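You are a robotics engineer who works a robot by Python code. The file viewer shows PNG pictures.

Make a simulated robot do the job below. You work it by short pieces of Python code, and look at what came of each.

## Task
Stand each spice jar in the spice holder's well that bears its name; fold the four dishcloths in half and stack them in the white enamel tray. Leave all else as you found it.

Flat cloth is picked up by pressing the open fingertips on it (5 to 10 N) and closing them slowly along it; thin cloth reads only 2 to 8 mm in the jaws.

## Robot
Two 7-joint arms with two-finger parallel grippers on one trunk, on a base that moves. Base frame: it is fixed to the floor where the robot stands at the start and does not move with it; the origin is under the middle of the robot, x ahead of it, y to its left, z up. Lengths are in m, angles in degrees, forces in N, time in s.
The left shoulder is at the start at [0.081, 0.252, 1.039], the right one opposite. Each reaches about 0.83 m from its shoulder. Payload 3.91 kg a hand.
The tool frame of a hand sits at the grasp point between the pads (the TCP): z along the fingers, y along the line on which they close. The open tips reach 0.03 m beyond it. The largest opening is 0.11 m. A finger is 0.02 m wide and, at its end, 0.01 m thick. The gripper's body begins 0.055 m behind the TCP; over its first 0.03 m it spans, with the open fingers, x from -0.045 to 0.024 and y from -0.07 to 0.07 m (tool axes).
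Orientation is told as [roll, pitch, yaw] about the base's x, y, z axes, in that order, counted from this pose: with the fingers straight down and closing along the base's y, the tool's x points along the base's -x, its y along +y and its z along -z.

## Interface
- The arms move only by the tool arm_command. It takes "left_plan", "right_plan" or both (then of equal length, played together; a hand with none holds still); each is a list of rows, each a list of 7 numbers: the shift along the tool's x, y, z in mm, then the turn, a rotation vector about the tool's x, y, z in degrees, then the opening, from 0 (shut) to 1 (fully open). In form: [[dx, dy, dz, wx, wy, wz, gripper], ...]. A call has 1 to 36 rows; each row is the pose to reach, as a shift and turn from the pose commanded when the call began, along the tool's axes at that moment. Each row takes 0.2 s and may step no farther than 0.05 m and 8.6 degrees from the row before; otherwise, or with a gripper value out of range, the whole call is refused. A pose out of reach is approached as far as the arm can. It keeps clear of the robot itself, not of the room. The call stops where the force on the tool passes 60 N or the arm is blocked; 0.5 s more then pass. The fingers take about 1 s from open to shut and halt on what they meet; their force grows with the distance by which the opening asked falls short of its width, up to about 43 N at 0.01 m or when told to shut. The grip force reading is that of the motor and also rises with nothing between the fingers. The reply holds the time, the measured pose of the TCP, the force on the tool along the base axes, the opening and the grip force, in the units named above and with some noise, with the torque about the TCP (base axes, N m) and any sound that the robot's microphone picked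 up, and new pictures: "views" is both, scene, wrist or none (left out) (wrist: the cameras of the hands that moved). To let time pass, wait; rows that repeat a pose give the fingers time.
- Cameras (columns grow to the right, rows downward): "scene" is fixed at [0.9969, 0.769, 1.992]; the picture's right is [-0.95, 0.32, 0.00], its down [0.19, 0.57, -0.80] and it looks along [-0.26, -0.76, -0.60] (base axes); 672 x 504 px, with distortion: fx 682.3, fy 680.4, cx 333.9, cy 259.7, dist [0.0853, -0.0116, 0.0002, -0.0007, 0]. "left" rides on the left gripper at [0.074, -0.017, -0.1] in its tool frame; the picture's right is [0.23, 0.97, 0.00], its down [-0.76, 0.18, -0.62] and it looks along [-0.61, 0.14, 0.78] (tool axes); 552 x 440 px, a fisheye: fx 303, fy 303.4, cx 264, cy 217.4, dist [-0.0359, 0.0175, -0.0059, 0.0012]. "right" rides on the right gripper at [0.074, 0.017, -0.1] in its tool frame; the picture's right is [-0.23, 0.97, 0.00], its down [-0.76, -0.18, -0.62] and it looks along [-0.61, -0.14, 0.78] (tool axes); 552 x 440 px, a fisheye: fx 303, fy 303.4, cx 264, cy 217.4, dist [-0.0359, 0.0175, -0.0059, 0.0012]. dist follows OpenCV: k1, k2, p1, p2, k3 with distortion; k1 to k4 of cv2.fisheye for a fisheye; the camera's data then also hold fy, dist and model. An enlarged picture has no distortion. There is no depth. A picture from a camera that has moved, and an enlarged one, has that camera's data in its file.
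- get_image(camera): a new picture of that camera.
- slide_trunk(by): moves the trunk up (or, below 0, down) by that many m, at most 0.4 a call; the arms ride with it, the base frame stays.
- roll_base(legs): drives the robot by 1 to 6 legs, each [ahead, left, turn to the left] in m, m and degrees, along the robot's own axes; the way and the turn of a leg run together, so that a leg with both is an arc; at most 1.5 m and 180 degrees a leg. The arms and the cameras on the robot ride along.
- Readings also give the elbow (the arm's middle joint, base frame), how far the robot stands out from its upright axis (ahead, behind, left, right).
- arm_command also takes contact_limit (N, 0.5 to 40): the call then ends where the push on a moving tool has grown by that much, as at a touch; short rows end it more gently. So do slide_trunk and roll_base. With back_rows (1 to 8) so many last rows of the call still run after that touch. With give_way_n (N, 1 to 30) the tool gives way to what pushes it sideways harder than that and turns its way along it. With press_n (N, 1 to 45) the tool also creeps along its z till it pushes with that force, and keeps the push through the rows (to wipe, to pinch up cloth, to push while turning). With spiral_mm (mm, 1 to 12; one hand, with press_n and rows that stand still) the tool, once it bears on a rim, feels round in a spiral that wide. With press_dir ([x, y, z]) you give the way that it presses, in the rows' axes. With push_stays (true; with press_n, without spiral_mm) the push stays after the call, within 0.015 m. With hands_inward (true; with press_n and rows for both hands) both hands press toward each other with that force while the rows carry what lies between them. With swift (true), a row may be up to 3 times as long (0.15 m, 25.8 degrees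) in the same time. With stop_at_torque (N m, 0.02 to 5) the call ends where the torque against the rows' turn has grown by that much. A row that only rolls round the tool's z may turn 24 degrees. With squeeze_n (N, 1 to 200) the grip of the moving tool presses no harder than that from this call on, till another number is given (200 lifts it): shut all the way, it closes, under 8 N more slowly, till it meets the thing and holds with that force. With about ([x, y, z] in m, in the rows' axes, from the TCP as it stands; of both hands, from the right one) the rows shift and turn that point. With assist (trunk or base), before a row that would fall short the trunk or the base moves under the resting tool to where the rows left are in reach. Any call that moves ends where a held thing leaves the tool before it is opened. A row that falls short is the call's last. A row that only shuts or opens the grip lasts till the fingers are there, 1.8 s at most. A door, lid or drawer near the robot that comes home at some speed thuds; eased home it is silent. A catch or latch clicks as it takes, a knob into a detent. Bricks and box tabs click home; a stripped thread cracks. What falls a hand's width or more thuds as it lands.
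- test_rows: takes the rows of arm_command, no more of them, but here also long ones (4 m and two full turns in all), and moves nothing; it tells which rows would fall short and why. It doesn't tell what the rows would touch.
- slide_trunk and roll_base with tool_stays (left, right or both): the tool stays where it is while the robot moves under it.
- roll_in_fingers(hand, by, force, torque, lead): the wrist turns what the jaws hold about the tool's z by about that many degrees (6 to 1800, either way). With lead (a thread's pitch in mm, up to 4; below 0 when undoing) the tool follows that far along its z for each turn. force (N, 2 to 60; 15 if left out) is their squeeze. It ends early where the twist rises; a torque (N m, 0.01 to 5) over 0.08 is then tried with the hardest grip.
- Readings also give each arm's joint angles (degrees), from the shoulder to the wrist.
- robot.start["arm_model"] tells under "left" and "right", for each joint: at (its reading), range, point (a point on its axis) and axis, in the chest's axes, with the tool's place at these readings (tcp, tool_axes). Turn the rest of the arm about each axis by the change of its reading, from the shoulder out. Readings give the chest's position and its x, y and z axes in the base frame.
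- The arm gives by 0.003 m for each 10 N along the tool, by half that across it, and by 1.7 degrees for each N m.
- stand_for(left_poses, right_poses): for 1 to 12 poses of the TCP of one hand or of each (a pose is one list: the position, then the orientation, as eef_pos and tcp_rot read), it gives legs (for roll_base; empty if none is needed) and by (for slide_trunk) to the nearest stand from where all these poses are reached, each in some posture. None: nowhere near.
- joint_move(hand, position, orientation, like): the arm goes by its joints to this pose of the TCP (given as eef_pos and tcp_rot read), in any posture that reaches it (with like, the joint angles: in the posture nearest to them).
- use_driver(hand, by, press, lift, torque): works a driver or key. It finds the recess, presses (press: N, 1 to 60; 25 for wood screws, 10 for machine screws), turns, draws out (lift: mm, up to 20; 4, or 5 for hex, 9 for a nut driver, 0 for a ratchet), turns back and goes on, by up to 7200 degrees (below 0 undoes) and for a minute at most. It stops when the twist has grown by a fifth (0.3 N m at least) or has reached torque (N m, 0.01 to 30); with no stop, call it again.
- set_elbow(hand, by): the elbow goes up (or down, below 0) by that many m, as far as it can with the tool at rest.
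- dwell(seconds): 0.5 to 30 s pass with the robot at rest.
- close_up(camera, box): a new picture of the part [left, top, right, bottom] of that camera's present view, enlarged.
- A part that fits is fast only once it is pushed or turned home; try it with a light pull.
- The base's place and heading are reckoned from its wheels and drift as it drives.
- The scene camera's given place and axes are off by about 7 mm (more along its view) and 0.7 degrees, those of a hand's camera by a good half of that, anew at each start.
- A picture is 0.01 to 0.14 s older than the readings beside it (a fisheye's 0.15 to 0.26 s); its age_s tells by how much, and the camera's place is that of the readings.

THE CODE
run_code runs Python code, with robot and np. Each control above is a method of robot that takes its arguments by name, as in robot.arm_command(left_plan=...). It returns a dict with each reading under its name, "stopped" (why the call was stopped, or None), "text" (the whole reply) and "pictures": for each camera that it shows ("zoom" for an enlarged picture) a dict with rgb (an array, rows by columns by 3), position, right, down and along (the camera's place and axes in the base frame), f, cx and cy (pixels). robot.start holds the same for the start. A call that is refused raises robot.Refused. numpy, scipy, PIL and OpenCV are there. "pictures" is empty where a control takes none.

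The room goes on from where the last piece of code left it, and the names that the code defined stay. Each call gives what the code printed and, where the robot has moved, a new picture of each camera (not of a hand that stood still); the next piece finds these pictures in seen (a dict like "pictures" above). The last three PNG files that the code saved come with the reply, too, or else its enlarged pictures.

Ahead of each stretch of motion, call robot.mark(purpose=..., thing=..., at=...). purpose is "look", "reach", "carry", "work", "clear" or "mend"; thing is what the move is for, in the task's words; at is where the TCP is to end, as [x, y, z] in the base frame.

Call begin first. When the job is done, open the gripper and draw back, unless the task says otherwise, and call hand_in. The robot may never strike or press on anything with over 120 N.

Request:
begin()

```text
The code runs in /workdir/runs/start0.
time: 0.0
left_eef_pos: [0.496, -0.0465, 0.9938]
left_tcp_rot: [-0.1, 0.0, 0.0]
left_ft_force: [0.1, 0.0, 0.3]
left_wrist_torque: [0.06, 0.0, 0.02]
left_gripper_width: 0.1099
left_gripper_force: 0.0
left_joint angles: [124.4, -0.7, -64.5, 78.9, 85.6, -115.2, 78.8]
left_elbow: [0.4125, 0.2209, 1.0552]
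right_eef_pos: [0.3461, -0.426, 1.0607]
right_tcp_rot: [0.0, -0.1, -0.2]
right_ft_force: [1.4, 0.7, -0.4]
right_wrist_torque: [-0.01, 0.02, 0.0]
right_gripper_width: 0.1097
right_gripper_force: 0.0
right_joint angles: [44.0, 108.0, 18.1, 118.0, 120.2, -105.3, 33.5]
right_elbow: [0.0879, -0.5623, 1.154]
trunk travel left (down, up): [-0.3, 0.214]
robot x, y, heading: [-0.0017, -0.0007, -0.3]
stands out: [0.542, 0.316, 0.316, 0.642]
chest position: [0.064, -0.0012, 1.0492]
chest axes: [[0.8328, 0.0, -0.5536], [0.0, 1.0, 0.0], [0.5536, 0.0, 0.8328]]
at 0 s; pictures: scene, right, left
```

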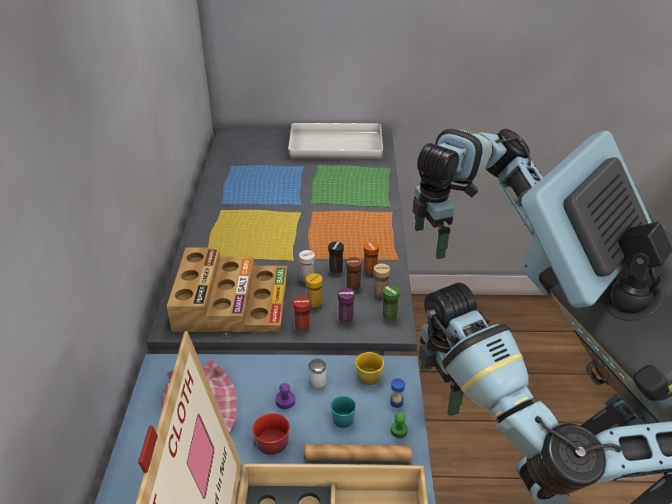

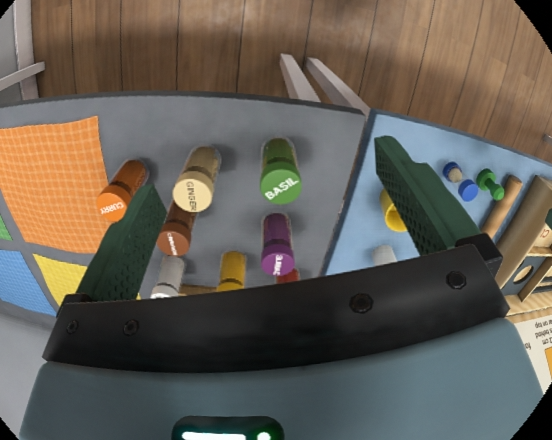

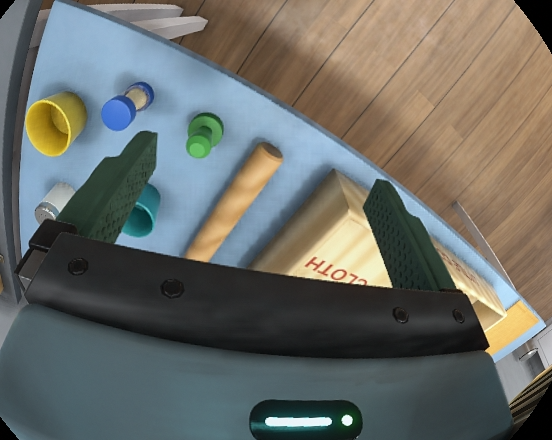

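```python
from PIL import Image
import os, json
print(robot.start.keys())
for k,v in robot.start['pictures'].items():
    print(k, {a:(b if a!='rgb' else b.shape) for a,b in v.items()})
print(robot.start['arm_model'])
z1=robot.close_up(camera='scene', box=[160,225,300,345])
z2=robot.close_up(camera='scene', box=[280,225,420,345])
z3=robot.close_up(camera='scene', box=[195,110,415,275])
for z in (z1,z2,z3):
    print({a:(b if a!='rgb' else b.shape) for a,b in z['pictures']['zoom'].items()})
```

```text
dict_keys(['stopped', 'text', 'time', 'left_eef_pos', 'left_tcp_rot', 'left_ft_force', 'left_wrist_torque', 'left_gripper_width', 'left_gripper_force', 'left_joint angles', 'left_elbow', 'right_eef_pos', 'right_tcp_rot', 'right_ft_force', 'right_wrist_torque', 'right_gripper_width', 'right_gripper_force', 'right_joint angles', 'right_elbow', 'trunk travel left (down, up)', 'robot x, y, heading', 'stands out', 'chest position', 'chest axes', 'pictures', 'arm_model'])
scene {'position': array([0.9969, 0.769 , 1.992 ]), 'right': array([-0.9476,  0.3196,  0.    ]), 'down': array([ 0.1911,  0.5666, -0.8015]), 'along': array([-0.2561, -0.7595, -0.5979]), 'f': 682.3, 'cx': 333.9, 'cy': 259.7, 'fy': 680.4, 'dist': array([ 0.0853, -0.0116,  0.0002, -0.0007,  0.    ]), 'model': 'radial', 'age_s': 0.094, 'rgb': (504, 672, 3)}
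right {'position': array([ 0.2734, -0.4081,  1.1608]), 'right': array([ 0.2282,  0.9736, -0.0011]), 'down': array([ 0.7613, -0.1778,  0.6236]), 'along': array([ 0.6069, -0.1432, -0.7818]), 'f': 303.0, 'cx': 264.0, 'cy': 217.4, 'fy': 303.4, 'dist': array([-0.0359,  0.0175, -0.0059,  0.0012]), 'model': 'fisheye', 'age_s': 0.23, 'rgb': (440, 552, 3)}
left {'position': array([ 0.4238, -0.0639,  1.0936]), 'right': array([-2.278e-01,  9.737e-01,  9.000e-04]), 'down': array([0.7621, 0.1777, 0.6226]), 'along': array([ 0.606 ,  0.1425, -0.7826]), 'f': 303.0, 'cx': 264.0, 'cy': 217.4, 'fy': 303.4, 'dist': array([-0.0359,  0.0175, -0.0059,  0.0012]), 'model': 'fisheye', 'age_s': 0.242, 'rgb': (440, 552, 3)}
{'left': {'at': [124.36, -0.71, -64.48, 78.91, 85.57, -115.17, 78.84], 'range': [[-66.0, 170.0], [-23.0, 147.0], [-147.0, 147.0], [2.0, 144.0], [-164.0, 164.0], [-115.0, 115.0], [-172.0, 172.0]], 'point': [[0.02, 0.182, 0.0], [0.02, 0.252, 0.0], [0.1024, 0.2508, 0.0563], [0.2871, 0.2208, 0.1983], [0.3042, 0.1384, 0.2573], [0.2856, -0.0471, 0.3515], [0.316, -0.0471, 0.3057]], 'axis': [[0.0, -1.0, 0.0], [-0.5644, 0.0, 0.8255], [-0.8255, 0.0124, -0.5643], [0.5049, -0.4308, -0.748], [0.089, 0.8879, -0.4513], [-0.8171, -0.1941, -0.5429], [-0.5534, -0.0001, 0.8329]], 'slides': [False, False, False, False, False, False, False], 'tcp': [0.3907, -0.0471, 0.1933], 'tool_axes': [[-0.8329, -0.0006, -0.5534], [-0.0006, 1.0, -0.0002], [0.5534, 0.0001, -0.8329]]}, 'right': {'at': [44.0, 108.04, 18.11, 118.02, 120.23, -105.34, 33.5], 'range': [[-66.0, 170.0], [-23.0, 147.0], [-147.0, 147.0], [2.0, 144.0], [-164.0, 164.0], [-115.0, 115.0], [-172.0, 172.0]], 'point': [[0.02, -0.182, 0.0], [0.02, -0.252, 0.0], [-0.0015, -0.3469, 0.0222], [-0.0372, -0.5656, 0.1003], [0.0152, -0.5371, 0.184], [0.1246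, -0.4261, 0.3231], [0.155, -0.4261, 0.2773]], 'axis': [[0.0, -1.0, 0.0], [-0.7193, 0.0, -0.6947], [-0.2151, -0.9508, 0.2227], [-0.8514, 0.2943, 0.4341], [0.5233, 0.5316, 0.666], [0.4587, -0.8344, 0.3056], [0.554, -0.0002, -0.8325]], 'slides': [False, False, False, False, False, False, False], 'tcp': [0.2298, -0.4261, 0.1649], 'tool_axes': [[-0.8325, 0.001, -0.554], [0.0009, 1.0, 0.0003], [0.554, -0.0002, -0.8325]]}}
{'position': array([0.9969, 0.769 , 1.992 ]), 'right': array([-0.9476,  0.3196,  0.    ]), 'down': array([ 0.1911,  0.5666, -0.8015]), 'along': array([-0.2561, -0.7595, -0.5979]), 'f': 2869.4, 'cx': 770.5, 'cy': 146.3, 'age_s': 0.094, 'rgb': (506, 672, 3)}
{'position': array([0.9969, 0.769 , 1.992 ]), 'right': array([-0.9476,  0.3196,  0.    ]), 'down': array([ 0.1911,  0.5666, -0.8015]), 'along': array([-0.2561, -0.7595, -0.5979]), 'f': 2869.4, 'cx': 268.4, 'cy': 146.3, 'age_s': 0.094, 'rgb': (506, 672, 3)}
{'position': array([0.9969, 0.769 , 1.992 ]), 'right': array([-0.9476,  0.3196,  0.    ]), 'down': array([ 0.1911,  0.5666, -0.8015]), 'along': array([-0.2561, -0.7595, -0.5979]), 'f': 2090.2, 'cx': 423.8, 'cy': 458.1, 'age_s': 0.094, 'rgb': (506, 672, 3)}
at 0 s; pictures: 002_zoom.png, 003_zoom.png, 004_zoom.png
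```

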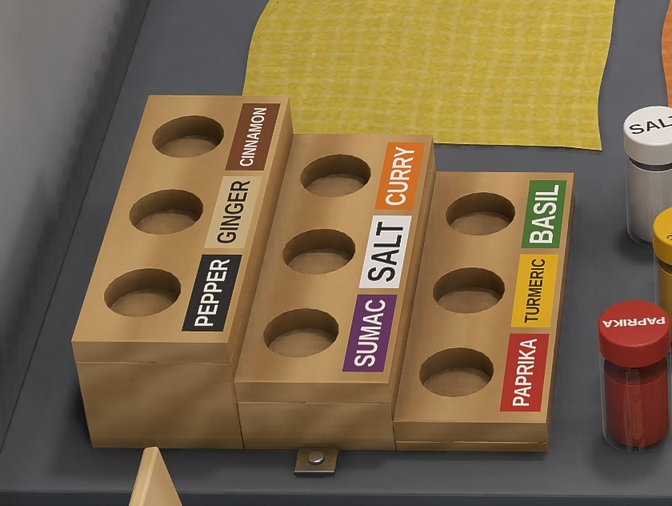

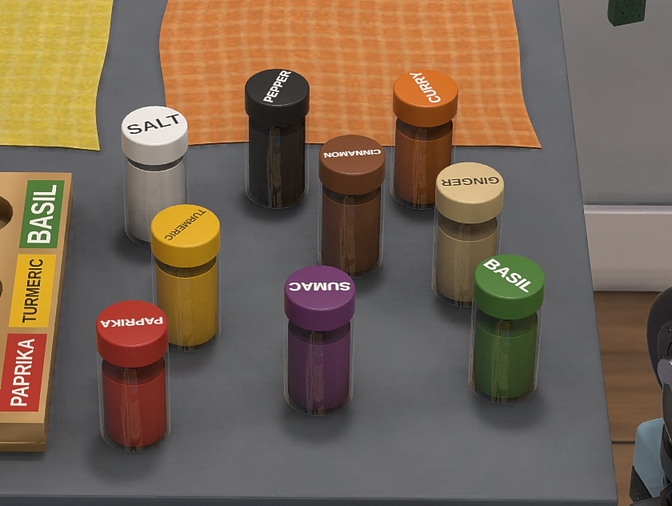

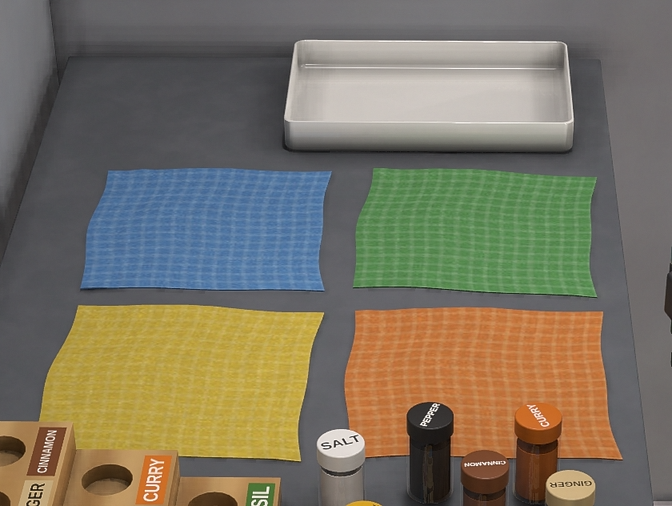

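```python
import cv2
def save(p,name,scale=1):
    im=Image.fromarray(p['rgb'] if isinstance(p,dict) else p)
    if scale!=1: im=im.resize((int(im.width*scale),int(im.height*scale)),Image.LANCZOS)
    im.save(name)
Z1,Z2,Z3=[z['pictures']['zoom'] for z in (z1,z2,z3)]
S0=robot.start['pictures']['scene'];R0=robot.start['pictures']['right'];L0=robot.start['pictures']['left']
z4=robot.close_up(camera='right', box=[80,120,340,320]); Z4=z4['pictures']['zoom']
z5=robot.close_up(camera='scene', box=[100,310,440,504]); Z5=z5['pictures']['zoom']
z6=robot.close_up(camera='right', box=[0,60,260,340]); Z6=z6['pictures']['zoom']
for z in (Z4,Z5,Z6): print({a:(b if a!='rgb' else b.shape) for a,b in z.items()})
```

```text
{'position': array([ 0.2734, -0.4081,  1.1608]), 'right': array([ 0.2282,  0.9736, -0.0011]), 'down': array([ 0.7613, -0.1778,  0.6236]), 'along': array([ 0.6069, -0.1432, -0.7818]), 'f': 545.5, 'cx': 405.3, 'cy': 269.5, 'age_s': 0.23, 'rgb': (552, 552, 3)}
{'position': array([0.9969, 0.769 , 1.992 ]), 'right': array([-0.9476,  0.3196,  0.    ]), 'down': array([ 0.1911,  0.5666, -0.8015]), 'along': array([-0.2561, -0.7595, -0.5979]), 'f': 1359.7, 'cx': 461.0, 'cy': -9.1, 'age_s': 0.094, 'rgb': (506, 672, 3)}
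{'position': array([ 0.2734, -0.4081,  1.1608]), 'right': array([ 0.2282,  0.9736, -0.0011]), 'down': array([ 0.7613, -0.1778,  0.6236]), 'along': array([ 0.6069, -0.1432, -0.7818]), 'f': 367.8, 'cx': 547.0, 'cy': 319.8, 'age_s': 0.23, 'rgb': (552, 552, 3)}
at 0 s; pictures: 005_zoom.png, 006_zoom.png, 007_zoom.png
```

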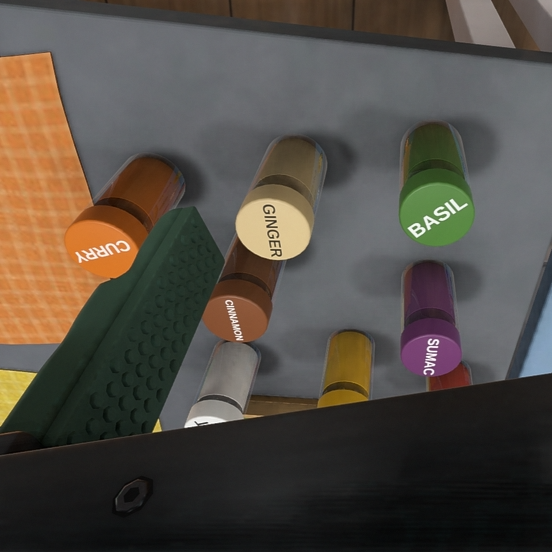

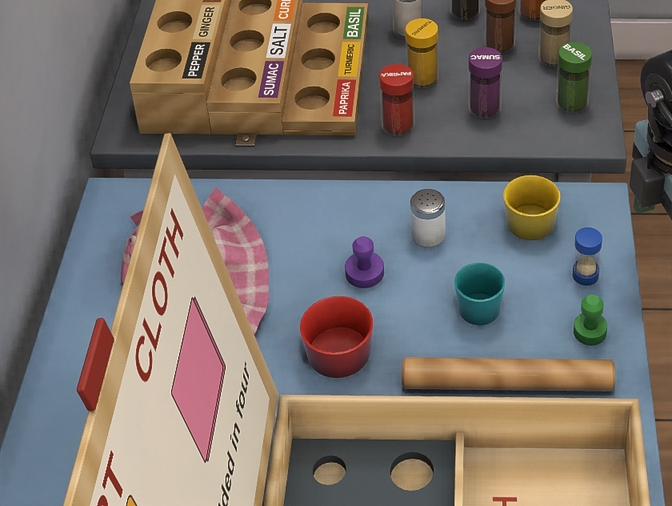

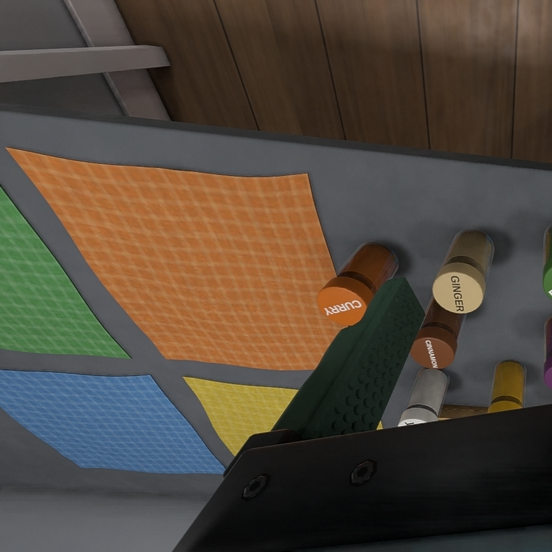

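```python
from scipy.spatial.transform import Rotation as Rot
from scipy.optimize import least_squares
np.set_printoptions(precision=4,suppress=True,linewidth=150)
def camR(p): return np.array([p['right'],p['down'],p['along']],float).T
def Kmat(p): return np.array([[p['f'],0,p['cx']],[0,p.get('fy',p['f']),p['cy']],[0,0,1.]])
def ray(p,u,v):
    pt=np.array([[[u,v]]],float)
    m=p.get('model')
    if m=='fisheye': x,y=cv2.fisheye.undistortPoints(pt,Kmat(p),np.array(p['dist'],float))[0,0]
    elif m=='radial': x,y=cv2.undistortPoints(pt,Kmat(p),np.array(p['dist'],float))[0,0]
    else: x,y=(u-p['cx'])/p['f'],(v-p['cy'])/p.get('fy',p['f'])
    d=camR(p)@np.array([x,y,1.]); return np.array(p['position'],float),d/np.linalg.norm(d)
def proj(p,P):
    P=np.atleast_2d(np.array(P,float)); c=(P-p['position'])@camR(p)
    m=p.get('model')
    if m=='fisheye':
        r=np.hypot(c[:,0],c[:,1]); th=np.arctan2(r,c[:,2]); k=p['dist']
        td=th*(1+k[0]*th**2+k[1]*th**4+k[2]*th**6+k[3]*th**8); s=td/np.maximum(r,1e-9)
        return np.c_[p['f']*c[:,0]*s+p['cx'],p['fy']*c[:,1]*s+p['cy']]
    if m=='radial':
        return cv2.projectPoints(c.reshape(-1,1,3),np.zeros(3),np.zeros(3),Kmat(p),np.array(p['dist'],float))[0].reshape(-1,2)
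    return np.c_[p['f']*c[:,0]/c[:,2]+p['cx'],p.get('fy',p['f'])*c[:,1]/c[:,2]+p['cy']]
def onz(p,u,v,z):
    o,d=ray(p,u,v); return o+d*(z-o[2])/d[2]
def tri(obs):
    A=np.zeros((3,3));b=np.zeros(3);rs=[ray(*o) for o in obs]
    for o,d in rs:
        M=np.eye(3)-np.outer(d,d);A+=M;b+=M@o
    X=np.linalg.solve(A,b)
    return X,[np.linalg.norm(np.cross(X-o,d)) for o,d in rs]
for n,a,b in [('basil',(509.5,275),(437,214)),('ginger',(470,181),(273,230)),('curry',(425,89),(102,249)),('cinn',(352,154),(236,317)),('sumac',(318,285),(431,354))]:
    print(n,*tri([(Z2,*a),(Z4,*b)]))
for n,a,b in [('or',(622,460),(308,174)),('or2',(603,311),(6,148)),('or3',(355,311),(167,359)),('gr',(353,287),(132,359)),('yel',(324,313),(183,377)),('blue',(324,291),(150,375)),('blue2',(81,289),(226,472)),('blue3',(108,170),(82,469))]:
    print(n,*tri([(Z3,*a),(Z6,*b)]))
```

```text
basil [ 0.4375 -0.4315  0.9114] [np.float64(0.004500124975755983), np.float64(0.004500124975756005)]
ginger [ 0.4266 -0.5228  0.9118] [np.float64(0.004635945597147515), np.float64(0.00463594559714741)]
curry [ 0.4175 -0.6257  0.9093] [np.float64(0.0045417007104358595), np.float64(0.0045417007104357554)]
cinn [ 0.4862 -0.5732  0.9097] [np.float64(0.005418075530647066), np.float64(0.005418075530647146)]
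sumac [ 0.5485 -0.4582  0.9101] [np.float64(0.005588233921970857), np.float64(0.005588233921970836)]
or [ 0.3259 -0.6381  0.8316] [np.float64(0.004000528228946618), np.float64(0.004000528228946761)]
or2 [ 0.2472 -0.8772  0.8307] [np.float64(0.005433873872817719), np.float64(0.0054338738728178715)]
or3 [ 0.4867 -0.9629  0.8278] [np.float64(0.005273238271872865), np.float64(0.005273238271872965)]
gr [ 0.4759 -1.0058  0.8286] [np.float64(0.0055980447674373384), np.float64(0.005598044767437156)]
yel [ 0.5184 -0.9679  0.8291] [np.float64(0.0049405454626125275), np.float64(0.004940545462612214)]
blue [ 0.5061 -1.0104  0.8276] [np.float64(0.005092917953411335), np.float64(0.0050929179534111415)]
blue2 [ 0.7435 -1.1043  0.8235] [np.float64(0.0036605479558172896), np.float64(0.003660547955817153)]
blue3 [ 0.6688 -1.3263  0.8323] [np.float64(0.0062411857293472265), np.float64(0.006241185729347217)]
at 0 s; pictures: none, as the robot has not moved
```

```python
ZT=0.828
for n,(u,v) in dict(tFL=(416,344),tBL=(148,342),tFR=(392,128),tBR=(215,127),blueF0=(417,356),blueB0=(146,355),blueF1=(434,500)).items():
    print(n,onz(S0,u,v,ZT))
print('right cam edge',onz(Z4,0,27,ZT),onz(Z4,552,63,ZT),onz(Z6,0,113,ZT))
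cl=dict(orange=[(622,460),(603,311),(355,311),(351,457)],yellow=[(301,460),(324,313),(78,305),(38,430)],green=[(596,297),(597,177),(373,168),(353,287)],blue=[(324,291),(331,171),(108,170),(81,289)])
for n,c in cl.items():
    P=np.array([onz(Z3,*q,ZT) for q in c]);print(n,P[:,:2].tolist(),np.linalg.norm(P-np.roll(P,1,0),axis=1))
print('tray bottom',onz(Z3,286,150,ZT),onz(Z3,572,151,ZT))
for z in (0.86,0.87):
  print('tray top',[onz(Z3,*q,z) for q in [(284,122),(574,123),(568,41),(294,41)]])
jar=dict(salt=(154.5,124),pepper=(277.5,86),curry=(425,89),cinnamon=(352,154),ginger=(470,181),turmeric=(186.5,224),paprika=(132,321),sumac=(318,285),basil=(509.5,275))
for n,q in jar.items(): print(n,onz(Z2,*q,0.91))
print('holder base',[onz(Z1,*q,ZT) for q in [(92,447),(243,449),(397,450),(548,451)]])
```

```text
tFL [ 0.4186 -0.3184  0.828 ]
tBL [ 1.0354 -0.5355  0.828 ]
tFR [ 0.0165 -1.441   0.828 ]
tBR [ 0.6575 -1.6636  0.828 ]
blueF0 [ 0.4333 -0.2799  0.828 ]
blueB0 [ 1.0448 -0.4916  0.828 ]
blueF1 [0.5633 0.0854 0.828 ]
right cam edge [ 0.3045 -0.6558  0.828 ] [ 0.3976 -0.3473  0.828 ] [ 0.2262 -0.847   0.828 ]
orange [[0.3245480466471128, -0.6478765834751797], [0.24283866695149137, -0.8904443620694854], [0.4845230224800646, -0.9719579965428199], [0.5620713657631913, -0.7329159719822954]] [0.2523 0.256  0.2551 0.2513]
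yellow [[0.6075163454033449, -0.7433141819159689], [0.5158079962587641, -0.9785068145055574], [0.7522501795215109, -1.0743317742910063], [0.8308319082089421, -0.8687933180918587]] [0.2562 0.2524 0.2551 0.22  ]
green [[0.23939907003685923, -0.9176242628996364], [0.14114696987032538, -1.1528677123458437], [0.37600232938562483, -1.2542526470425246], [0.4728488258218342, -1.0169534194654468]] [0.2537 0.2549 0.2558 0.2563]
blue [[0.5038194813446528, -1.0191263550177858], [0.4235558706831083, -1.262864803741135], [0.6643136389542934, -1.3465374884217596], [0.7432702096181507, -1.104017013033773]] [0.2541 0.2566 0.2549 0.255 ]
tray bottom [ 0.4588 -1.3275  0.828 ] [ 0.1451 -1.2191  0.828 ]
tray top [array([ 0.4576, -1.3356,  0.86  ]), array([ 0.1412, -1.2263,  0.86  ]), array([ 0.0674, -1.4293,  0.86  ]), array([ 0.3885, -1.5376,  0.86  ])]
tray top [array([ 0.4624, -1.317 ,  0.87  ]), array([ 0.1488, -1.2086,  0.87  ]), array([ 0.0756, -1.4099,  0.87  ]), array([ 0.3939, -1.5172,  0.87  ])]
salt [ 0.5946 -0.6512  0.91  ]
pepper [ 0.5069 -0.6656  0.91  ]
curry [ 0.4174 -0.6319  0.91  ]
cinnamon [ 0.4862 -0.581   0.91  ]
ginger [ 0.4264 -0.5313  0.91  ]
turmeric [ 0.6059 -0.5464  0.91  ]
paprika [ 0.6632 -0.4694  0.91  ]
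sumac [ 0.5495 -0.4659  0.91  ]
basil [ 0.4384 -0.4383  0.91  ]
holder base [array([ 0.9764, -0.5551,  0.828 ]), array([ 0.8916, -0.5247,  0.828 ]), array([ 0.805 , -0.4946,  0.828 ]), array([ 0.7203, -0.4651,  0.828 ])]
at 0 s; pictures: none, as the robot has not moved
```

```python
TH=np.radians(-19.0)
A_=np.array([np.cos(TH),np.sin(TH),0]);L_=np.array([-np.sin(TH),np.cos(TH),0]);U_=np.array([0,0,1.])
RT=np.array([A_,L_,U_]).T
def toT(P): return np.array(P,float)@RT
def toB(P): return np.array(P,float)@RT.T
print('wall/floor',toT(onz(S0,420,297,0)),toT(onz(S0,545,295,0)))
z=robot.close_up(camera='scene', box=[400,100,672,504]); Z7=z['pictures']['zoom']
z=robot.close_up(camera='right', box=[0,0,552,200]); Z8=z['pictures']['zoom']
z=robot.close_up(camera='left', box=[0,0,400,200]); Z9=z['pictures']['zoom']
for n,q in jar.items(): print(n,toT(onz(Z2,*q,0.91)))
for n,c in cl.items(): print(n,toT([onz(Z3,*q,ZT) for q in c])[:,:2].round(3).tolist())
```

```text
wall/floor [ 0.3163 -1.337   0.    ] [-0.2495 -1.3565  0.    ]
salt [ 0.7742 -0.4221  0.91  ]
pepper [ 0.696  -0.4643  0.91  ]
curry [ 0.6004 -0.4615  0.91  ]
cinnamon [ 0.6489 -0.391   0.91  ]
ginger [ 0.5761 -0.3636  0.91  ]
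turmeric [ 0.7508 -0.3194  0.91  ]
paprika [ 0.7799 -0.2279  0.91  ]
sumac [ 0.6712 -0.2616  0.91  ]
basil [ 0.5572 -0.2716  0.91  ]
orange [[0.518, -0.507], [0.52, -0.763], [0.775, -0.761], [0.77, -0.51]]
yellow [[0.816, -0.505], [0.806, -0.757], [1.061, -0.771], [1.068, -0.551]]
green [[0.525, -0.79], [0.509, -1.044], [0.764, -1.064], [0.778, -0.808]]
blue [[0.808, -0.8], [0.812, -1.056], [1.067, -1.057], [1.062, -0.802]]
at 0 s; pictures: 008_zoom.png, 009_zoom.png, 010_zoom.png
```

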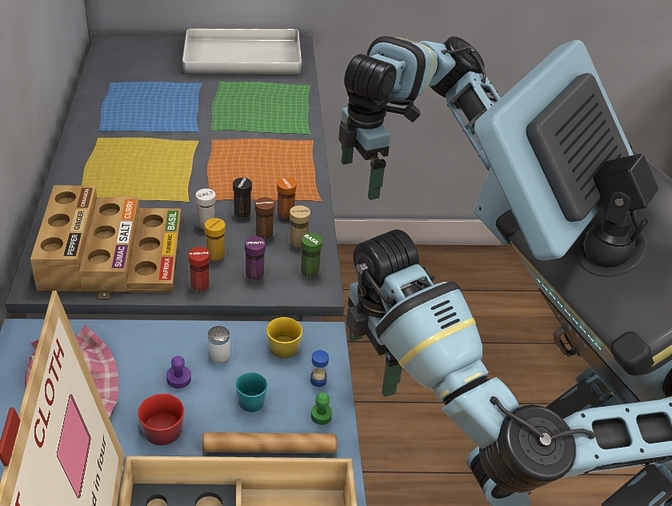

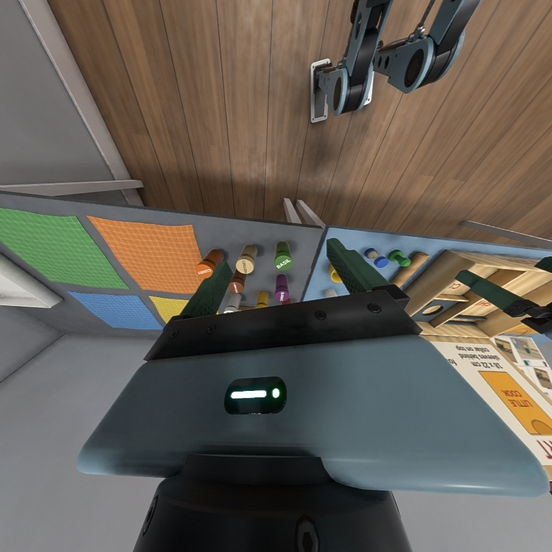

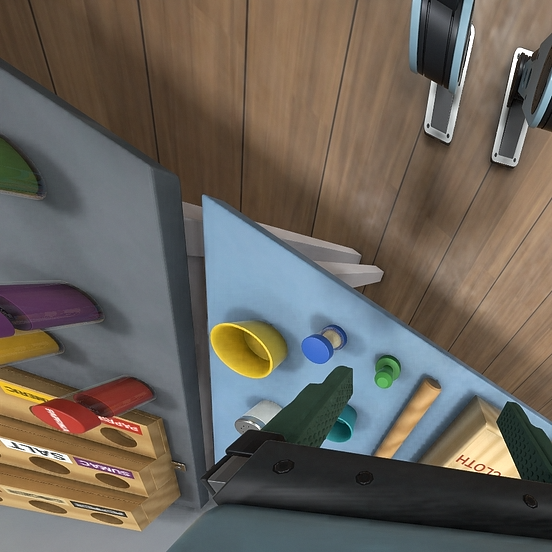

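```python
print('feet',onz(Z9,428,138,0.01),onz(Z9,450,142,0.01),onz(Z9,493,162,0.01),onz(Z9,516,166,0.01),onz(Z9,475,28,0.01))
print('feet R',onz(Z8,312,122,0.01),onz(Z8,313,60,0.01))
print('legs',toT(onz(Z9,360,255,0)),toT(onz(Z9,383,272,0)),toT(onz(Z6,168,57,0)),toT(onz(Z8,285,199,0)))
def poseB(pT,yawT=0,roll=0,pitch=0): return list(toB(pT))+[roll,pitch,yawT-19]
for nm,ps in dict(far=[[1.06,-0.25,0.98],[1.06,-0.41,0.98]],all=[[1.06,-0.25,1.0],[1.06,-0.41,1.0],[0.557,-0.27,0.89],[0.6,-0.46,0.89]]).items():
  for h in ('left_poses','right_poses'):
    r=robot.stand_for(**{h:[poseB(p) for p in ps]}); print(nm,h,r['text'])
save(Z8,'a.png',2)
```

```text
feet [ 0.1022 -0.1388  0.01  ] [ 0.0934 -0.0677  0.01  ] [0.0989 0.085  0.01  ] [0.0889 0.1646 0.01  ] [-0.0962 -0.0561  0.01  ]
feet R [ 0.0936 -0.1496  0.01  ] [-0.1067 -0.1334  0.01  ]
legs [ 0.5322 -0.1851  0.    ] [ 0.5326 -0.0816  0.    ] [ 0.5514 -1.2624  0.    ] [ 0.5414 -0.2106  0.    ]
far left_poses legs: [[0.15, -0.6, 0.0], [0.0, 0.0, -60.0]]
by: 0.1
far right_poses legs: [[0.15, -0.525, 0.0], [0.0, 0.0, 60.0]]
by: 0.2
all left_poses legs: None
by: None
all right_poses legs: None
by: None
at 0 s; pictures: scene, a.png
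```

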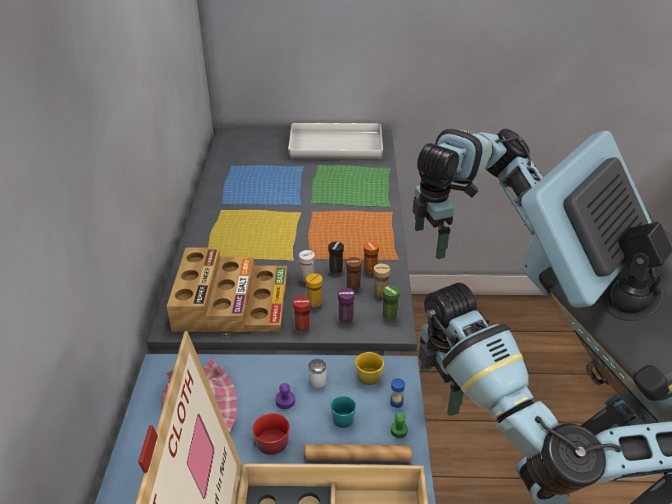

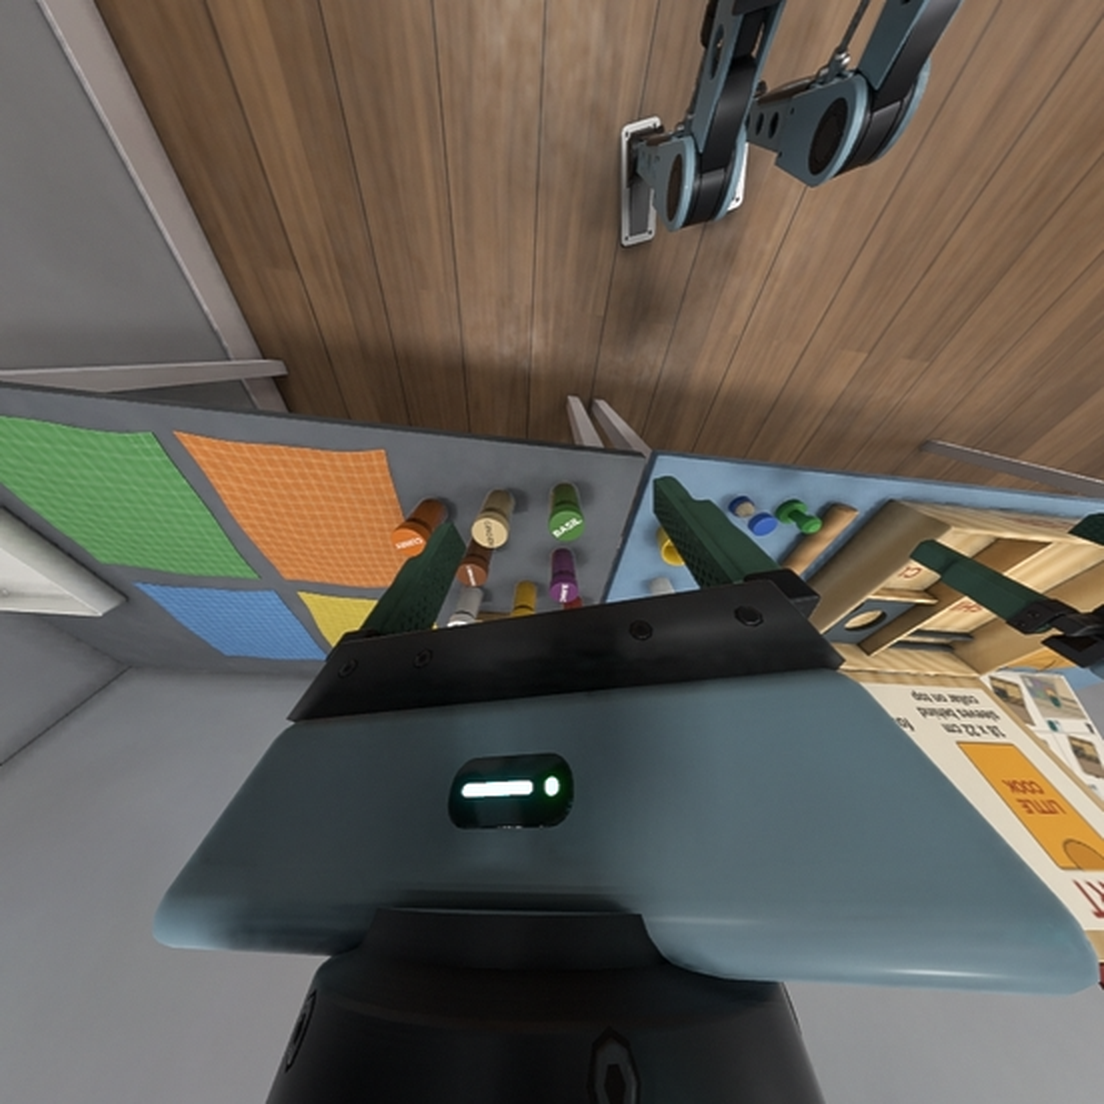

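```python
AM=robot.start['arm_model']
R0tool=np.diag([-1.,1,-1])
def rpy2R(r): return Rot.from_euler('xyz',r,degrees=True).as_matrix()@R0tool
def R2rpy(R): return Rot.from_matrix(R@R0tool.T).as_euler('xyz',degrees=True)
def rodr(a,t):
    K=np.array([[0,-a[2],a[1]],[a[2],0,-a[0]],[-a[1],a[0],0]]);return np.eye(3)+np.sin(t)*K+(1-np.cos(t))*K@K
MD={}
for h in AM:
    m=AM[h];ax=np.array(m['axis'],float);ax/=np.linalg.norm(ax,axis=1)[:,None]
    MD[h]=dict(at=np.array(m['at']),rg=np.array(m['range']),pt=np.array(m['point']),ax=ax,tcp=np.array(m['tcp']),R=Rot.from_matrix(np.array(m['tool_axes']).T).as_matrix())
def fk(h,q):
    m=MD[h];R=np.eye(3);t=np.zeros(3);pts=[];axs=[]
    for i in range(7):
        pts.append(R@m['pt'][i]+t);axs.append(R@m['ax'][i])
        Ri=rodr(m['ax'][i],np.radians(q[i]-m['at'][i]));t=R@(m['pt'][i]-Ri@m['pt'][i])+t;R=R@Ri
    return R@m['tcp']+t,R@m['R'],np.array(pts),np.array(axs)
st=robot.start
Cp=np.array(st['chest position']);CR=np.array(st['chest axes']).T
for h in MD:
    p,R,pts,_=fk(h,st[h+'_joint angles']);print(h,Cp+CR@p,R2rpy(CR@R),(pts@CR.T+Cp).round(3).tolist())
print('knee',tri([(Z8,350,110),(Z9,440,88)]))
for a in (0.8,0.9,0.95,1.0,1.05):
    r=robot.stand_for(left_poses=[poseB([a,-0.55,0.86])],right_poses=[poseB([a,-0.95,0.86])])
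    lg=r.get('legs');print(a,lg,r.get('by'), None if not lg else toT([lg[0][0],lg[0][1],0]))
```

```text
left [ 0.4964 -0.0481  0.9941] [0.0516 0.0092 0.0012] [[0.081, 0.181, 1.038], [0.081, 0.251, 1.038], [0.18, 0.25, 1.039], [0.413, 0.22, 1.056], [0.46, 0.137, 1.095], [0.496, -0.048, 1.184], [0.496, -0.048, 1.129]]
right [ 0.3469 -0.4274  1.0592] [ 0.0344 -0.0742 -0.0753] [[0.081, -0.183, 1.038], [0.081, -0.253, 1.038], [0.075, -0.348, 1.068], [0.089, -0.567, 1.153], [0.179, -0.538, 1.194], [0.347, -0.428, 1.249], [0.347, -0.427, 1.194]]
knee (array([ 0.1597, -0.1015,  0.4073]), [np.float64(0.0015636041138185823), np.float64(0.0015636041138185842)])
0.8 [[0.15, -0.675, 0.0]] 0.0 [ 0.3616 -0.5894  0.    ]
0.9 [[0.225, -0.675, 0.0], [0.0, 0.0, -15.0]] 0.1 [ 0.4325 -0.565   0.    ]
0.95 [[0.15, -0.75, 0.0], [0.0, 0.0, -15.0]] 0.0 [ 0.386  -0.6603  0.    ]
1.0 [[0.15, -0.9, 0.0], [0.0, 0.0, -15.0]] 0.1 [ 0.4348 -0.8021  0.    ]
1.05 [[0.15, -0.9, 0.0], [0.0, 0.0, -15.0]] 0.1 [ 0.4348 -0.8021  0.    ]
at 0 s; pictures: scene
```

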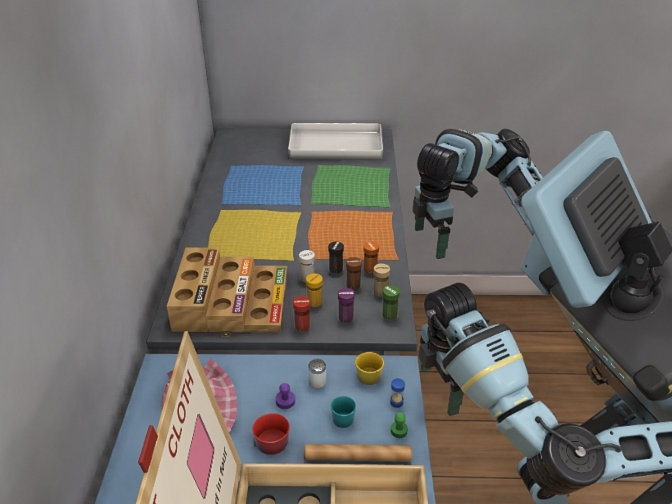

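```python
import time
for a in (1.08,1.11,1.15,1.2,1.3):
    r=robot.stand_for(left_poses=[poseB([a,-0.55,0.86])],right_poses=[poseB([a,-0.95,0.86])])
    lg=r.get('legs');print(a,lg,r.get('by'), None if not lg else toT([lg[0][0],lg[0][1],0]))
print(r['text'])
```

```text
1.08 [[0.15, -0.9, 0.0], [0.0, 0.0, -15.0]] 0.1 [ 0.4348 -0.8021  0.    ]
1.11 None None None
1.15 None None None
1.2 None None None
1.3 None None None
legs: None
by: None
at 0 s; pictures: scene
```

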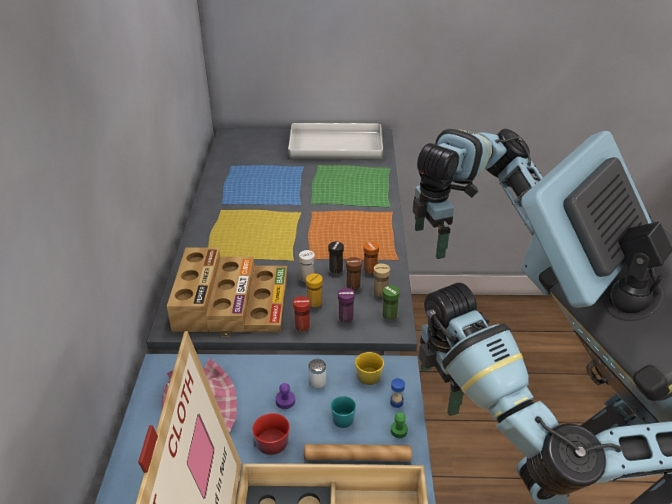

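```python
print('lid corner',toT(tri([(S0,187,333),(Z8,447,343)])[0]),tri([(S0,187,333),(Z8,447,343)])[1])
LOG=[]
def upd(r):
    global st
    st=r;LOG.append(r);return r
def brief(r=None):
    r=r or st
    print('t',r['time'],'stopped',r['stopped'])
    for h in ('left','right'):
        print(h,'T',toT(r[h+'_eef_pos']).round(4),'rot',r[h+'_tcp_rot'],'F',r[h+'_ft_force'],'w',r[h+'_gripper_width'],'gf',r[h+'_gripper_force'],'q',r[h+'_joint angles'])
    print('base',r['robot x, y, heading'],toT(list(r['robot x, y, heading'][:2])+[0])[:2],'chest',r['chest position'],r['chest axes'][0])
robot.mark(purpose='reach',thing='spice jars',at=[0.496,-0.047,1.094])
r=upd(robot.slide_trunk(by=0.1));print(r['text'])
```

```text
lid corner [0.844  0.1984 1.0727] [np.float64(0.15003669207603795), np.float64(0.15003669207603787)]
time: 1.8
left_eef_pos: [0.4977, -0.0471, 1.0941]
left_tcp_rot: [0.0, 0.1, 0.1]
left_ft_force: [1.1, 0.3, 0.3]
left_wrist_torque: [0.02, -0.03, -0.01]
left_gripper_width: 0.1099
left_gripper_force: 0.0
left_joint angles: [117.9, -1.8, -64.4, 74.2, 83.8, -115.1, 74.9]
left_elbow: [0.3962, 0.2154, 1.1568]
right_eef_pos: [0.3486, -0.4261, 1.1588]
right_tcp_rot: [0.1, 0.1, -0.1]
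right_ft_force: [-0.6, 0.3, -0.3]
right_wrist_torque: [-0.04, 0.01, -0.02]
right_gripper_width: 0.1097
right_gripper_force: 0.2
right_joint angles: [34.7, 114.7, 14.7, 115.1, 122.4, -98.8, 29.3]
right_elbow: [0.0733, -0.55, 1.2858]
trunk travel left (down, up): [-0.4, 0.114]
robot x, y, heading: [-0.0017, -0.0007, -0.3]
stands out: [0.543, 0.29, 0.315, 0.63]
chest position: [0.0455, 0.0003, 1.146]
chest axes: [[0.8931, 0.0001, -0.4499], [0.0, 1.0, 0.0002], [0.4499, -0.0002, 0.8931]]
at 2 s; pictures: scene, right, left
```

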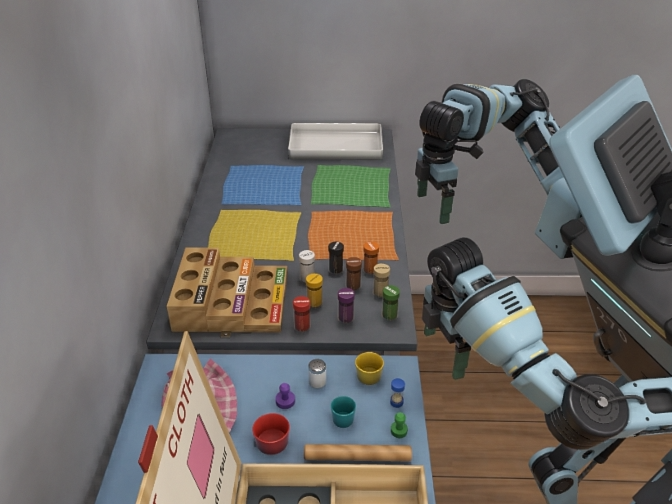

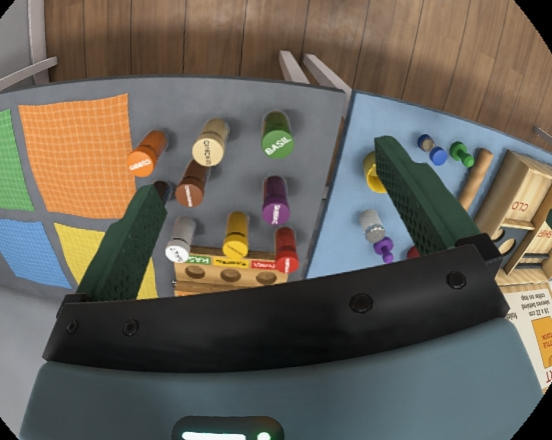

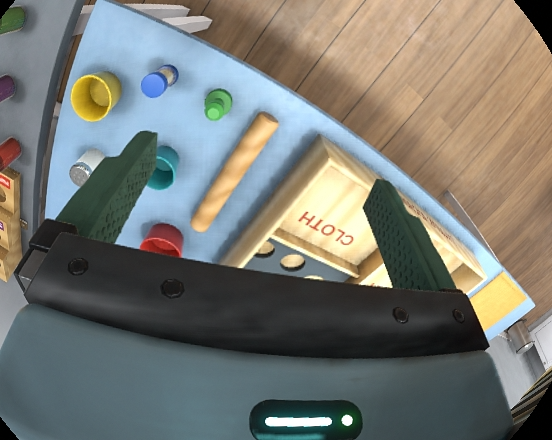

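```python
Z10=robot.close_up(camera='right', box=[120,100,320,300])['pictures']['zoom']
def ik(h,p,R,q0,iters=60,wq=0.0):
    m=MD[h];q=np.array(q0,float);lo=m['rg'][:,0]+1;hi=m['rg'][:,1]-1
    for it in range(iters):
        pp,RR,pts,axs=fk(h,q)
        e=np.r_[p-pp,0.2*Rot.from_matrix(R@RR.T).as_rotvec()]
        if np.linalg.norm(e)<3e-4: break
        J=np.vstack([np.cross(axs,pp-pts).T,0.2*axs.T])
        free=np.ones(7,bool)
        for k in range(3):
            Jf=J*free
            dq=np.degrees(Jf.T@np.linalg.solve(Jf@Jf.T+1e-4*np.eye(6),e))
            bad=((q<=lo)&(dq<0))|((q>=hi)&(dq>0))
            if not bad.any(): break
            free&=~bad
        s=np.abs(dq).max()
        if s>15: dq*=15/s
        q=np.clip(q+dq,lo,hi)
    return q,np.linalg.norm(e)
def chestT(a,l,hd,cp=(0.0472,0,1.146),pitch=26.7):
    Rz=Rot.from_euler('z',hd,degrees=True).as_matrix()
    return np.array([a,l,0])+Rz@np.array(cp),Rz@Rot.from_euler('y',pitch,degrees=True).as_matrix()
def toolR(yaw,tilt=0,roll=0):
    # yaw about z; tilt>0: fingers point forward (along the yaw direction)
    return Rot.from_euler('z',yaw,degrees=True).as_matrix()@Rot.from_euler('y',-tilt,degrees=True).as_matrix()@Rot.from_euler('x',roll,degrees=True).as_matrix()@R0tool
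seeds={h:[np.array(st[h+'_joint angles']),np.array(robot.start[h+'_joint angles'])] for h in MD}
def reach(h,C,p,R,extra=[]):
    cp,cR=C;best=None
    for q0 in list(extra)+seeds[h]:
        q,e=ik(h,cR.T@(np.array(p)-cp),cR.T@R,q0)
        if best is None or e<best[1]: best=(q,e)
        if e<1e-3: break
    return best
JT={n:toT(onz(Z2,*q,0.91)) for n,q in jar.items()}
wellpx=dict(paprika=(456,371),turmeric=(468.5,290),basil=(480.5,214),sumac=(301,332),salt=(318.5,251),curry=(335.5,175),pepper=(142,293),ginger=(165.5,212),cinnamon=(188,136))
tier=dict(paprika=0,turmeric=0,basil=0,sumac=1,salt=1,curry=1,pepper=2,ginger=2,cinnamon=2)
# tier heights from the side face's corners
for nm,b,t in [('t0',(548,451),(549,423)),('t1',(397,450),(392,382)),('t2',(92,447),(72,343))]:
    B=toT(onz(Z1,*b,ZT));o,d=ray(Z1,*t);o=toT(o);d=toT(d);P=o+d*(B[1]-o[1])/d[1];print(nm,B,P)
WT={n:toT(onz(Z1,*q,[0.847,0.877,0.907][tier[n]])) for n,q in wellpx.items()};print(WT)
```

```text
t0 [ 0.8324 -0.2052  0.828 ] [ 0.8308 -0.2052  0.8504]
t1 [ 0.9222 -0.2055  0.828 ] [ 0.9209 -0.2055  0.8817]
t2 [ 1.1039 -0.207   0.828 ] [ 1.104  -0.207   0.9093]
{'paprika': array([ 0.8906, -0.2551,  0.847 ]), 'turmeric': array([ 0.89  , -0.3317,  0.847 ]), 'basil': array([ 0.8892, -0.4088,  0.847 ]), 'sumac': array([ 0.9814, -0.2555,  0.877 ]), 'salt': array([ 0.9812, -0.3328,  0.877 ]), 'curry': array([ 0.9806, -0.4105,  0.877 ]), 'pepper': array([ 1.0726, -0.2552,  0.907 ]), 'ginger': array([ 1.0723, -0.333 ,  0.907 ]), 'cinnamon': array([ 1.0718, -0.4114,  0.907 ])}
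at 2 s; pictures: 030_zoom.png
```

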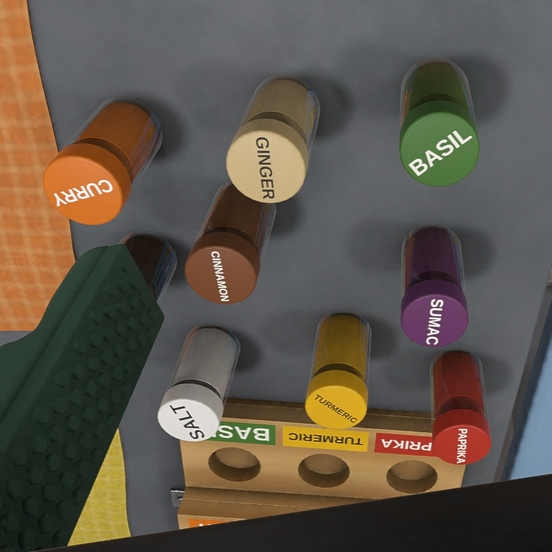

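```python
WT={n:toT(onz(Z1,*q,[0.850,0.880,0.910][tier[n]])) for n,q in wellpx.items()}
def margin(h,q):
    rg=MD[h]['rg'];m=np.minimum(q-rg[:,0],rg[:,1]-q);m[3]=min(q[3]-15,144-q[3]);return m.min()
def evalstand(a,l,hd,verbose=True):
    C=chestT(a,l,hd);out={}
    for n in JT:
        res=[]
        for h in ('left','right'):
            sh=C[0]+C[1]@MD[h]['pt'][1]
            for tilt in (0,15,30):
                pj=JT[n]*[1,1,0]+[0,0,0.90];pw=WT[n]+[0,0,0.085]
                yw=np.degrees(np.arctan2(*(pw-sh)[[1,0]]));yw=np.clip(yw,-25,25)
                q2,e2=reach(h,C,pw,toolR(yw,tilt))
                if e2>1e-3: continue
                best=None
                for yj in (yw,yw+30,yw-30):
                    q1,e1=reach(h,C,pj,toolR(yj,tilt),[q2])
                    if e1<1e-3 and (best is None or margin(h,q1)>best[0]): best=(margin(h,q1),yj,q1)
                if best: res.append((h[0],tilt,int(best[2][3]),int(q2[3])))
        out[n]=res
        if verbose: print('  ',n,res)
    return out
t0=time.time()
for s in [(0.41,-0.42,0),(0.41,-0.47,0),(0.41,-0.42,15)]:
    print(s);evalstand(*s)
print(time.time()-t0)
```

```text
(0.41, -0.42, 0)
   salt [('l', 0, 114, 79), ('l', 15, 125, 93), ('l', 30, 132, 105)]
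   pepper [('l', 0, 120, 50), ('l', 15, 129, 71), ('l', 30, 137, 86)]
   curry [('l', 0, 130, 70), ('l', 15, 139, 86), ('l', 30, 132, 98)]
   cinnamon [('l', 0, 137, 10), ('l', 15, 141, 55), ('l', 30, 143, 74)]
   ginger []
   turmeric [('l', 0, 131, 103), ('l', 15, 140, 114)]
   paprika [('l', 0, 132, 108), ('l', 15, 140, 119)]
   sumac []
   basil []
(0.41, -0.47, 0)
   salt [('l', 0, 121, 83), ('l', 15, 131, 97), ('l', 30, 138, 108)]
   pepper [('l', 0, 128, 53), ('l', 15, 137, 73), ('l', 30, 129, 87)]
   curry [('l', 0, 139, 76), ('l', 15, 141, 91), ('l', 30, 141, 103)]
   cinnamon []
   ginger []
   turmeric [('l', 0, 135, 107), ('l', 15, 143, 118)]
   paprika [('l', 0, 133, 110), ('l', 15, 141, 121)]
   sumac []
   basil []
(0.41, -0.42, 15)
   salt [('l', 0, 101, 54), ('l', 15, 112, 73), ('l', 30, 121, 88)]
   pepper [('l', 15, 119, 39), ('l', 30, 128, 63)]
   curry [('l', 0, 122, 39), ('l', 15, 132, 64), ('l', 30, 140, 80)]
   cinnamon [('l', 30, 135, 45)]
   ginger []
   turmeric [('l', 0, 118, 85), ('l', 15, 127, 99), ('l', 30, 134, 109)]
   paprika [('l', 0, 118, 91), ('l', 15, 126, 103), ('l', 30, 133, 114)]
   sumac [('l', 0, 137, 61)]
   basil []
15.108840942382812
at 2 s; pictures: none, as the robot has not moved
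```

```python
C=chestT(0.41,-0.42,0)
rng=np.random.default_rng(0)
def allsol(h,C,p,R,n=30):
    cp,cR=C;out=[]
    for i in range(n):
        q0=rng.uniform(MD[h]['rg'][:,0],MD[h]['rg'][:,1])
        q,e=ik(h,cR.T@(np.array(p)-cp),cR.T@R,q0)
        if e<1e-3: out.append((q,cp+cR@fk(h,q)[2][3]))
    return out
print(C[0]+C[1]@MD['right']['pt'][1])
for q,el in allsol('right',C,WT['basil']+[0,0,0.085],toolR(25,0)): print(q.round(),el.round(2))
print(reach('right',C,WT['basil']+[0,0,0.085],toolR(25,0)))
print(MD['right']['rg'],MD['right']['at'])
```

```text
[ 0.4751 -0.672   1.137 ]
[ 105.    9.  -78.   91. -102.  100. -126.] [ 0.8  -0.7   1.08]
[ 107.   10.  -80.   91. -100.   98. -126.] [ 0.8  -0.7   1.08]
[  98.    7.  -69.   91.   70. -108.   52.] [ 0.79 -0.69  1.04]
[ 134.    6. -114.   91.  -71.   69. -128.] [ 0.8  -0.68  1.23]
[107.  10. -80.  91.  80. -99.  54.] [ 0.8  -0.7   1.08]
[  93.    5.  -62.   91. -116.  114. -131.] [ 0.79 -0.67  1.01]
(array([-65.    , 146.    ,  91.6295, 107.2691,  85.7162, -79.929 ,  62.7538]), np.float64(0.13153198103375757))
[[ -66.  170.]
 [ -23.  147.]
 [-147.  147.]
 [   2.  144.]
 [-164.  164.]
 [-115.  115.]
 [-172.  172.]] [  44.    108.04   18.11  118.02  120.23 -105.34   33.5 ]
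at 2 s; pictures: none, as the robot has not moved
```

```python
seeds={h:[np.array([105,20,-80,90,80,-99,54.]),np.array([90,55,-70,120,90,-90,50.])] for h in MD}
for s in [(0.41,-0.42,0),(0.41,-0.46,0),(0.41,-0.42,10)]:
    print(s);evalstand(*s)
```

```text
(0.41, -0.42, 0)
   salt [('l', 0, 114, 79), ('l', 15, 125, 93), ('l', 30, 132, 105), ('r', 0, 115, 47), ('r', 15, 125, 68), ('r', 30, 133, 83)]
   pepper [('l', 0, 120, 50), ('l', 15, 129, 71), ('l', 30, 137, 86)]
   curry [('l', 0, 130, 70), ('l', 15, 137, 86), ('l', 30, 141, 98)]
   cinnamon [('l', 0, 137, 10), ('l', 15, 141, 55), ('l', 30, 143, 74), ('r', 15, 136, 50), ('r', 30, 133, 70)]
   ginger [('r', 15, 138, 21), ('r', 30, 139, 55)]
   turmeric [('l', 0, 131, 103), ('l', 15, 138, 114), ('r', 0, 101, 76), ('r', 15, 113, 91), ('r', 30, 122, 102)]
   paprika [('l', 0, 132, 108), ('l', 15, 140, 119), ('r', 0, 76, 57), ('r', 15, 90, 74), ('r', 30, 102, 87)]
   sumac [('r', 15, 111, 47), ('r', 30, 120, 67)]
   basil [('r', 15, 121, 103), ('r', 30, 128, 113)]
(0.41, -0.46, 0)
   salt [('l', 0, 120, 82), ('l', 15, 129, 96), ('l', 30, 137, 108), ('r', 15, 120, 59), ('r', 30, 127, 76)]
   pepper [('l', 0, 126, 52), ('l', 15, 136, 72), ('l', 30, 137, 87)]
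   curry [('l', 0, 137, 75), ('l', 15, 139, 90), ('l', 30, 139, 102), ('r', 0, 138, 57), ('r', 15, 141, 76), ('r', 30, 141, 89)]
   cinnamon [('r', 15, 131, 40), ('r', 30, 139, 64)]
   ginger [('r', 30, 138, 44)]
   turmeric [('l', 0, 135, 106), ('l', 15, 142, 117), ('r', 0, 93, 67), ('r', 15, 105, 83), ('r', 30, 115, 95)]
   paprika [('l', 0, 133, 109), ('l', 15, 141, 120), ('r', 15, 81, 63), ('r', 30, 93, 78)]
   sumac [('r', 30, 112, 56)]
   basil [('r', 30, 120, 108)]
(0.41, -0.42, 10)
   salt [('l', 0, 105, 63), ('l', 15, 116, 80), ('l', 30, 124, 94), ('r', 0, 124, 66), ('r', 15, 134, 83), ('r', 30, 141, 95)]
   pepper [('l', 15, 122, 52), ('l', 30, 131, 72)]
   curry [('l', 0, 125, 51), ('l', 15, 134, 72), ('l', 30, 142, 86)]
   cinnamon [('l', 15, 139, 24), ('l', 30, 138, 56), ('r', 0, 135, 48), ('r', 15, 142, 69), ('r', 30, 137, 85)]
   ginger [('r', 15, 134, 54), ('r', 30, 142, 73)]
   turmeric [('l', 0, 122, 91), ('l', 15, 131, 104), ('l', 30, 138, 114), ('r', 0, 110, 89), ('r', 15, 121, 102), ('r', 30, 130, 112)]
   paprika [('l', 0, 122, 97), ('l', 15, 131, 109), ('l', 30, 137, 119), ('r', 0, 87, 73), ('r', 15, 100, 87), ('r', 30, 110, 98)]
   sumac [('l', 0, 142, 70), ('r', 0, 107, 44), ('r', 15, 118, 66), ('r', 30, 126, 81)]
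   basil [('r', 0, 116, 102), ('r', 15, 125, 113), ('r', 30, 131, 123)]
at 2 s; pictures: none, as the robot has not moved
```

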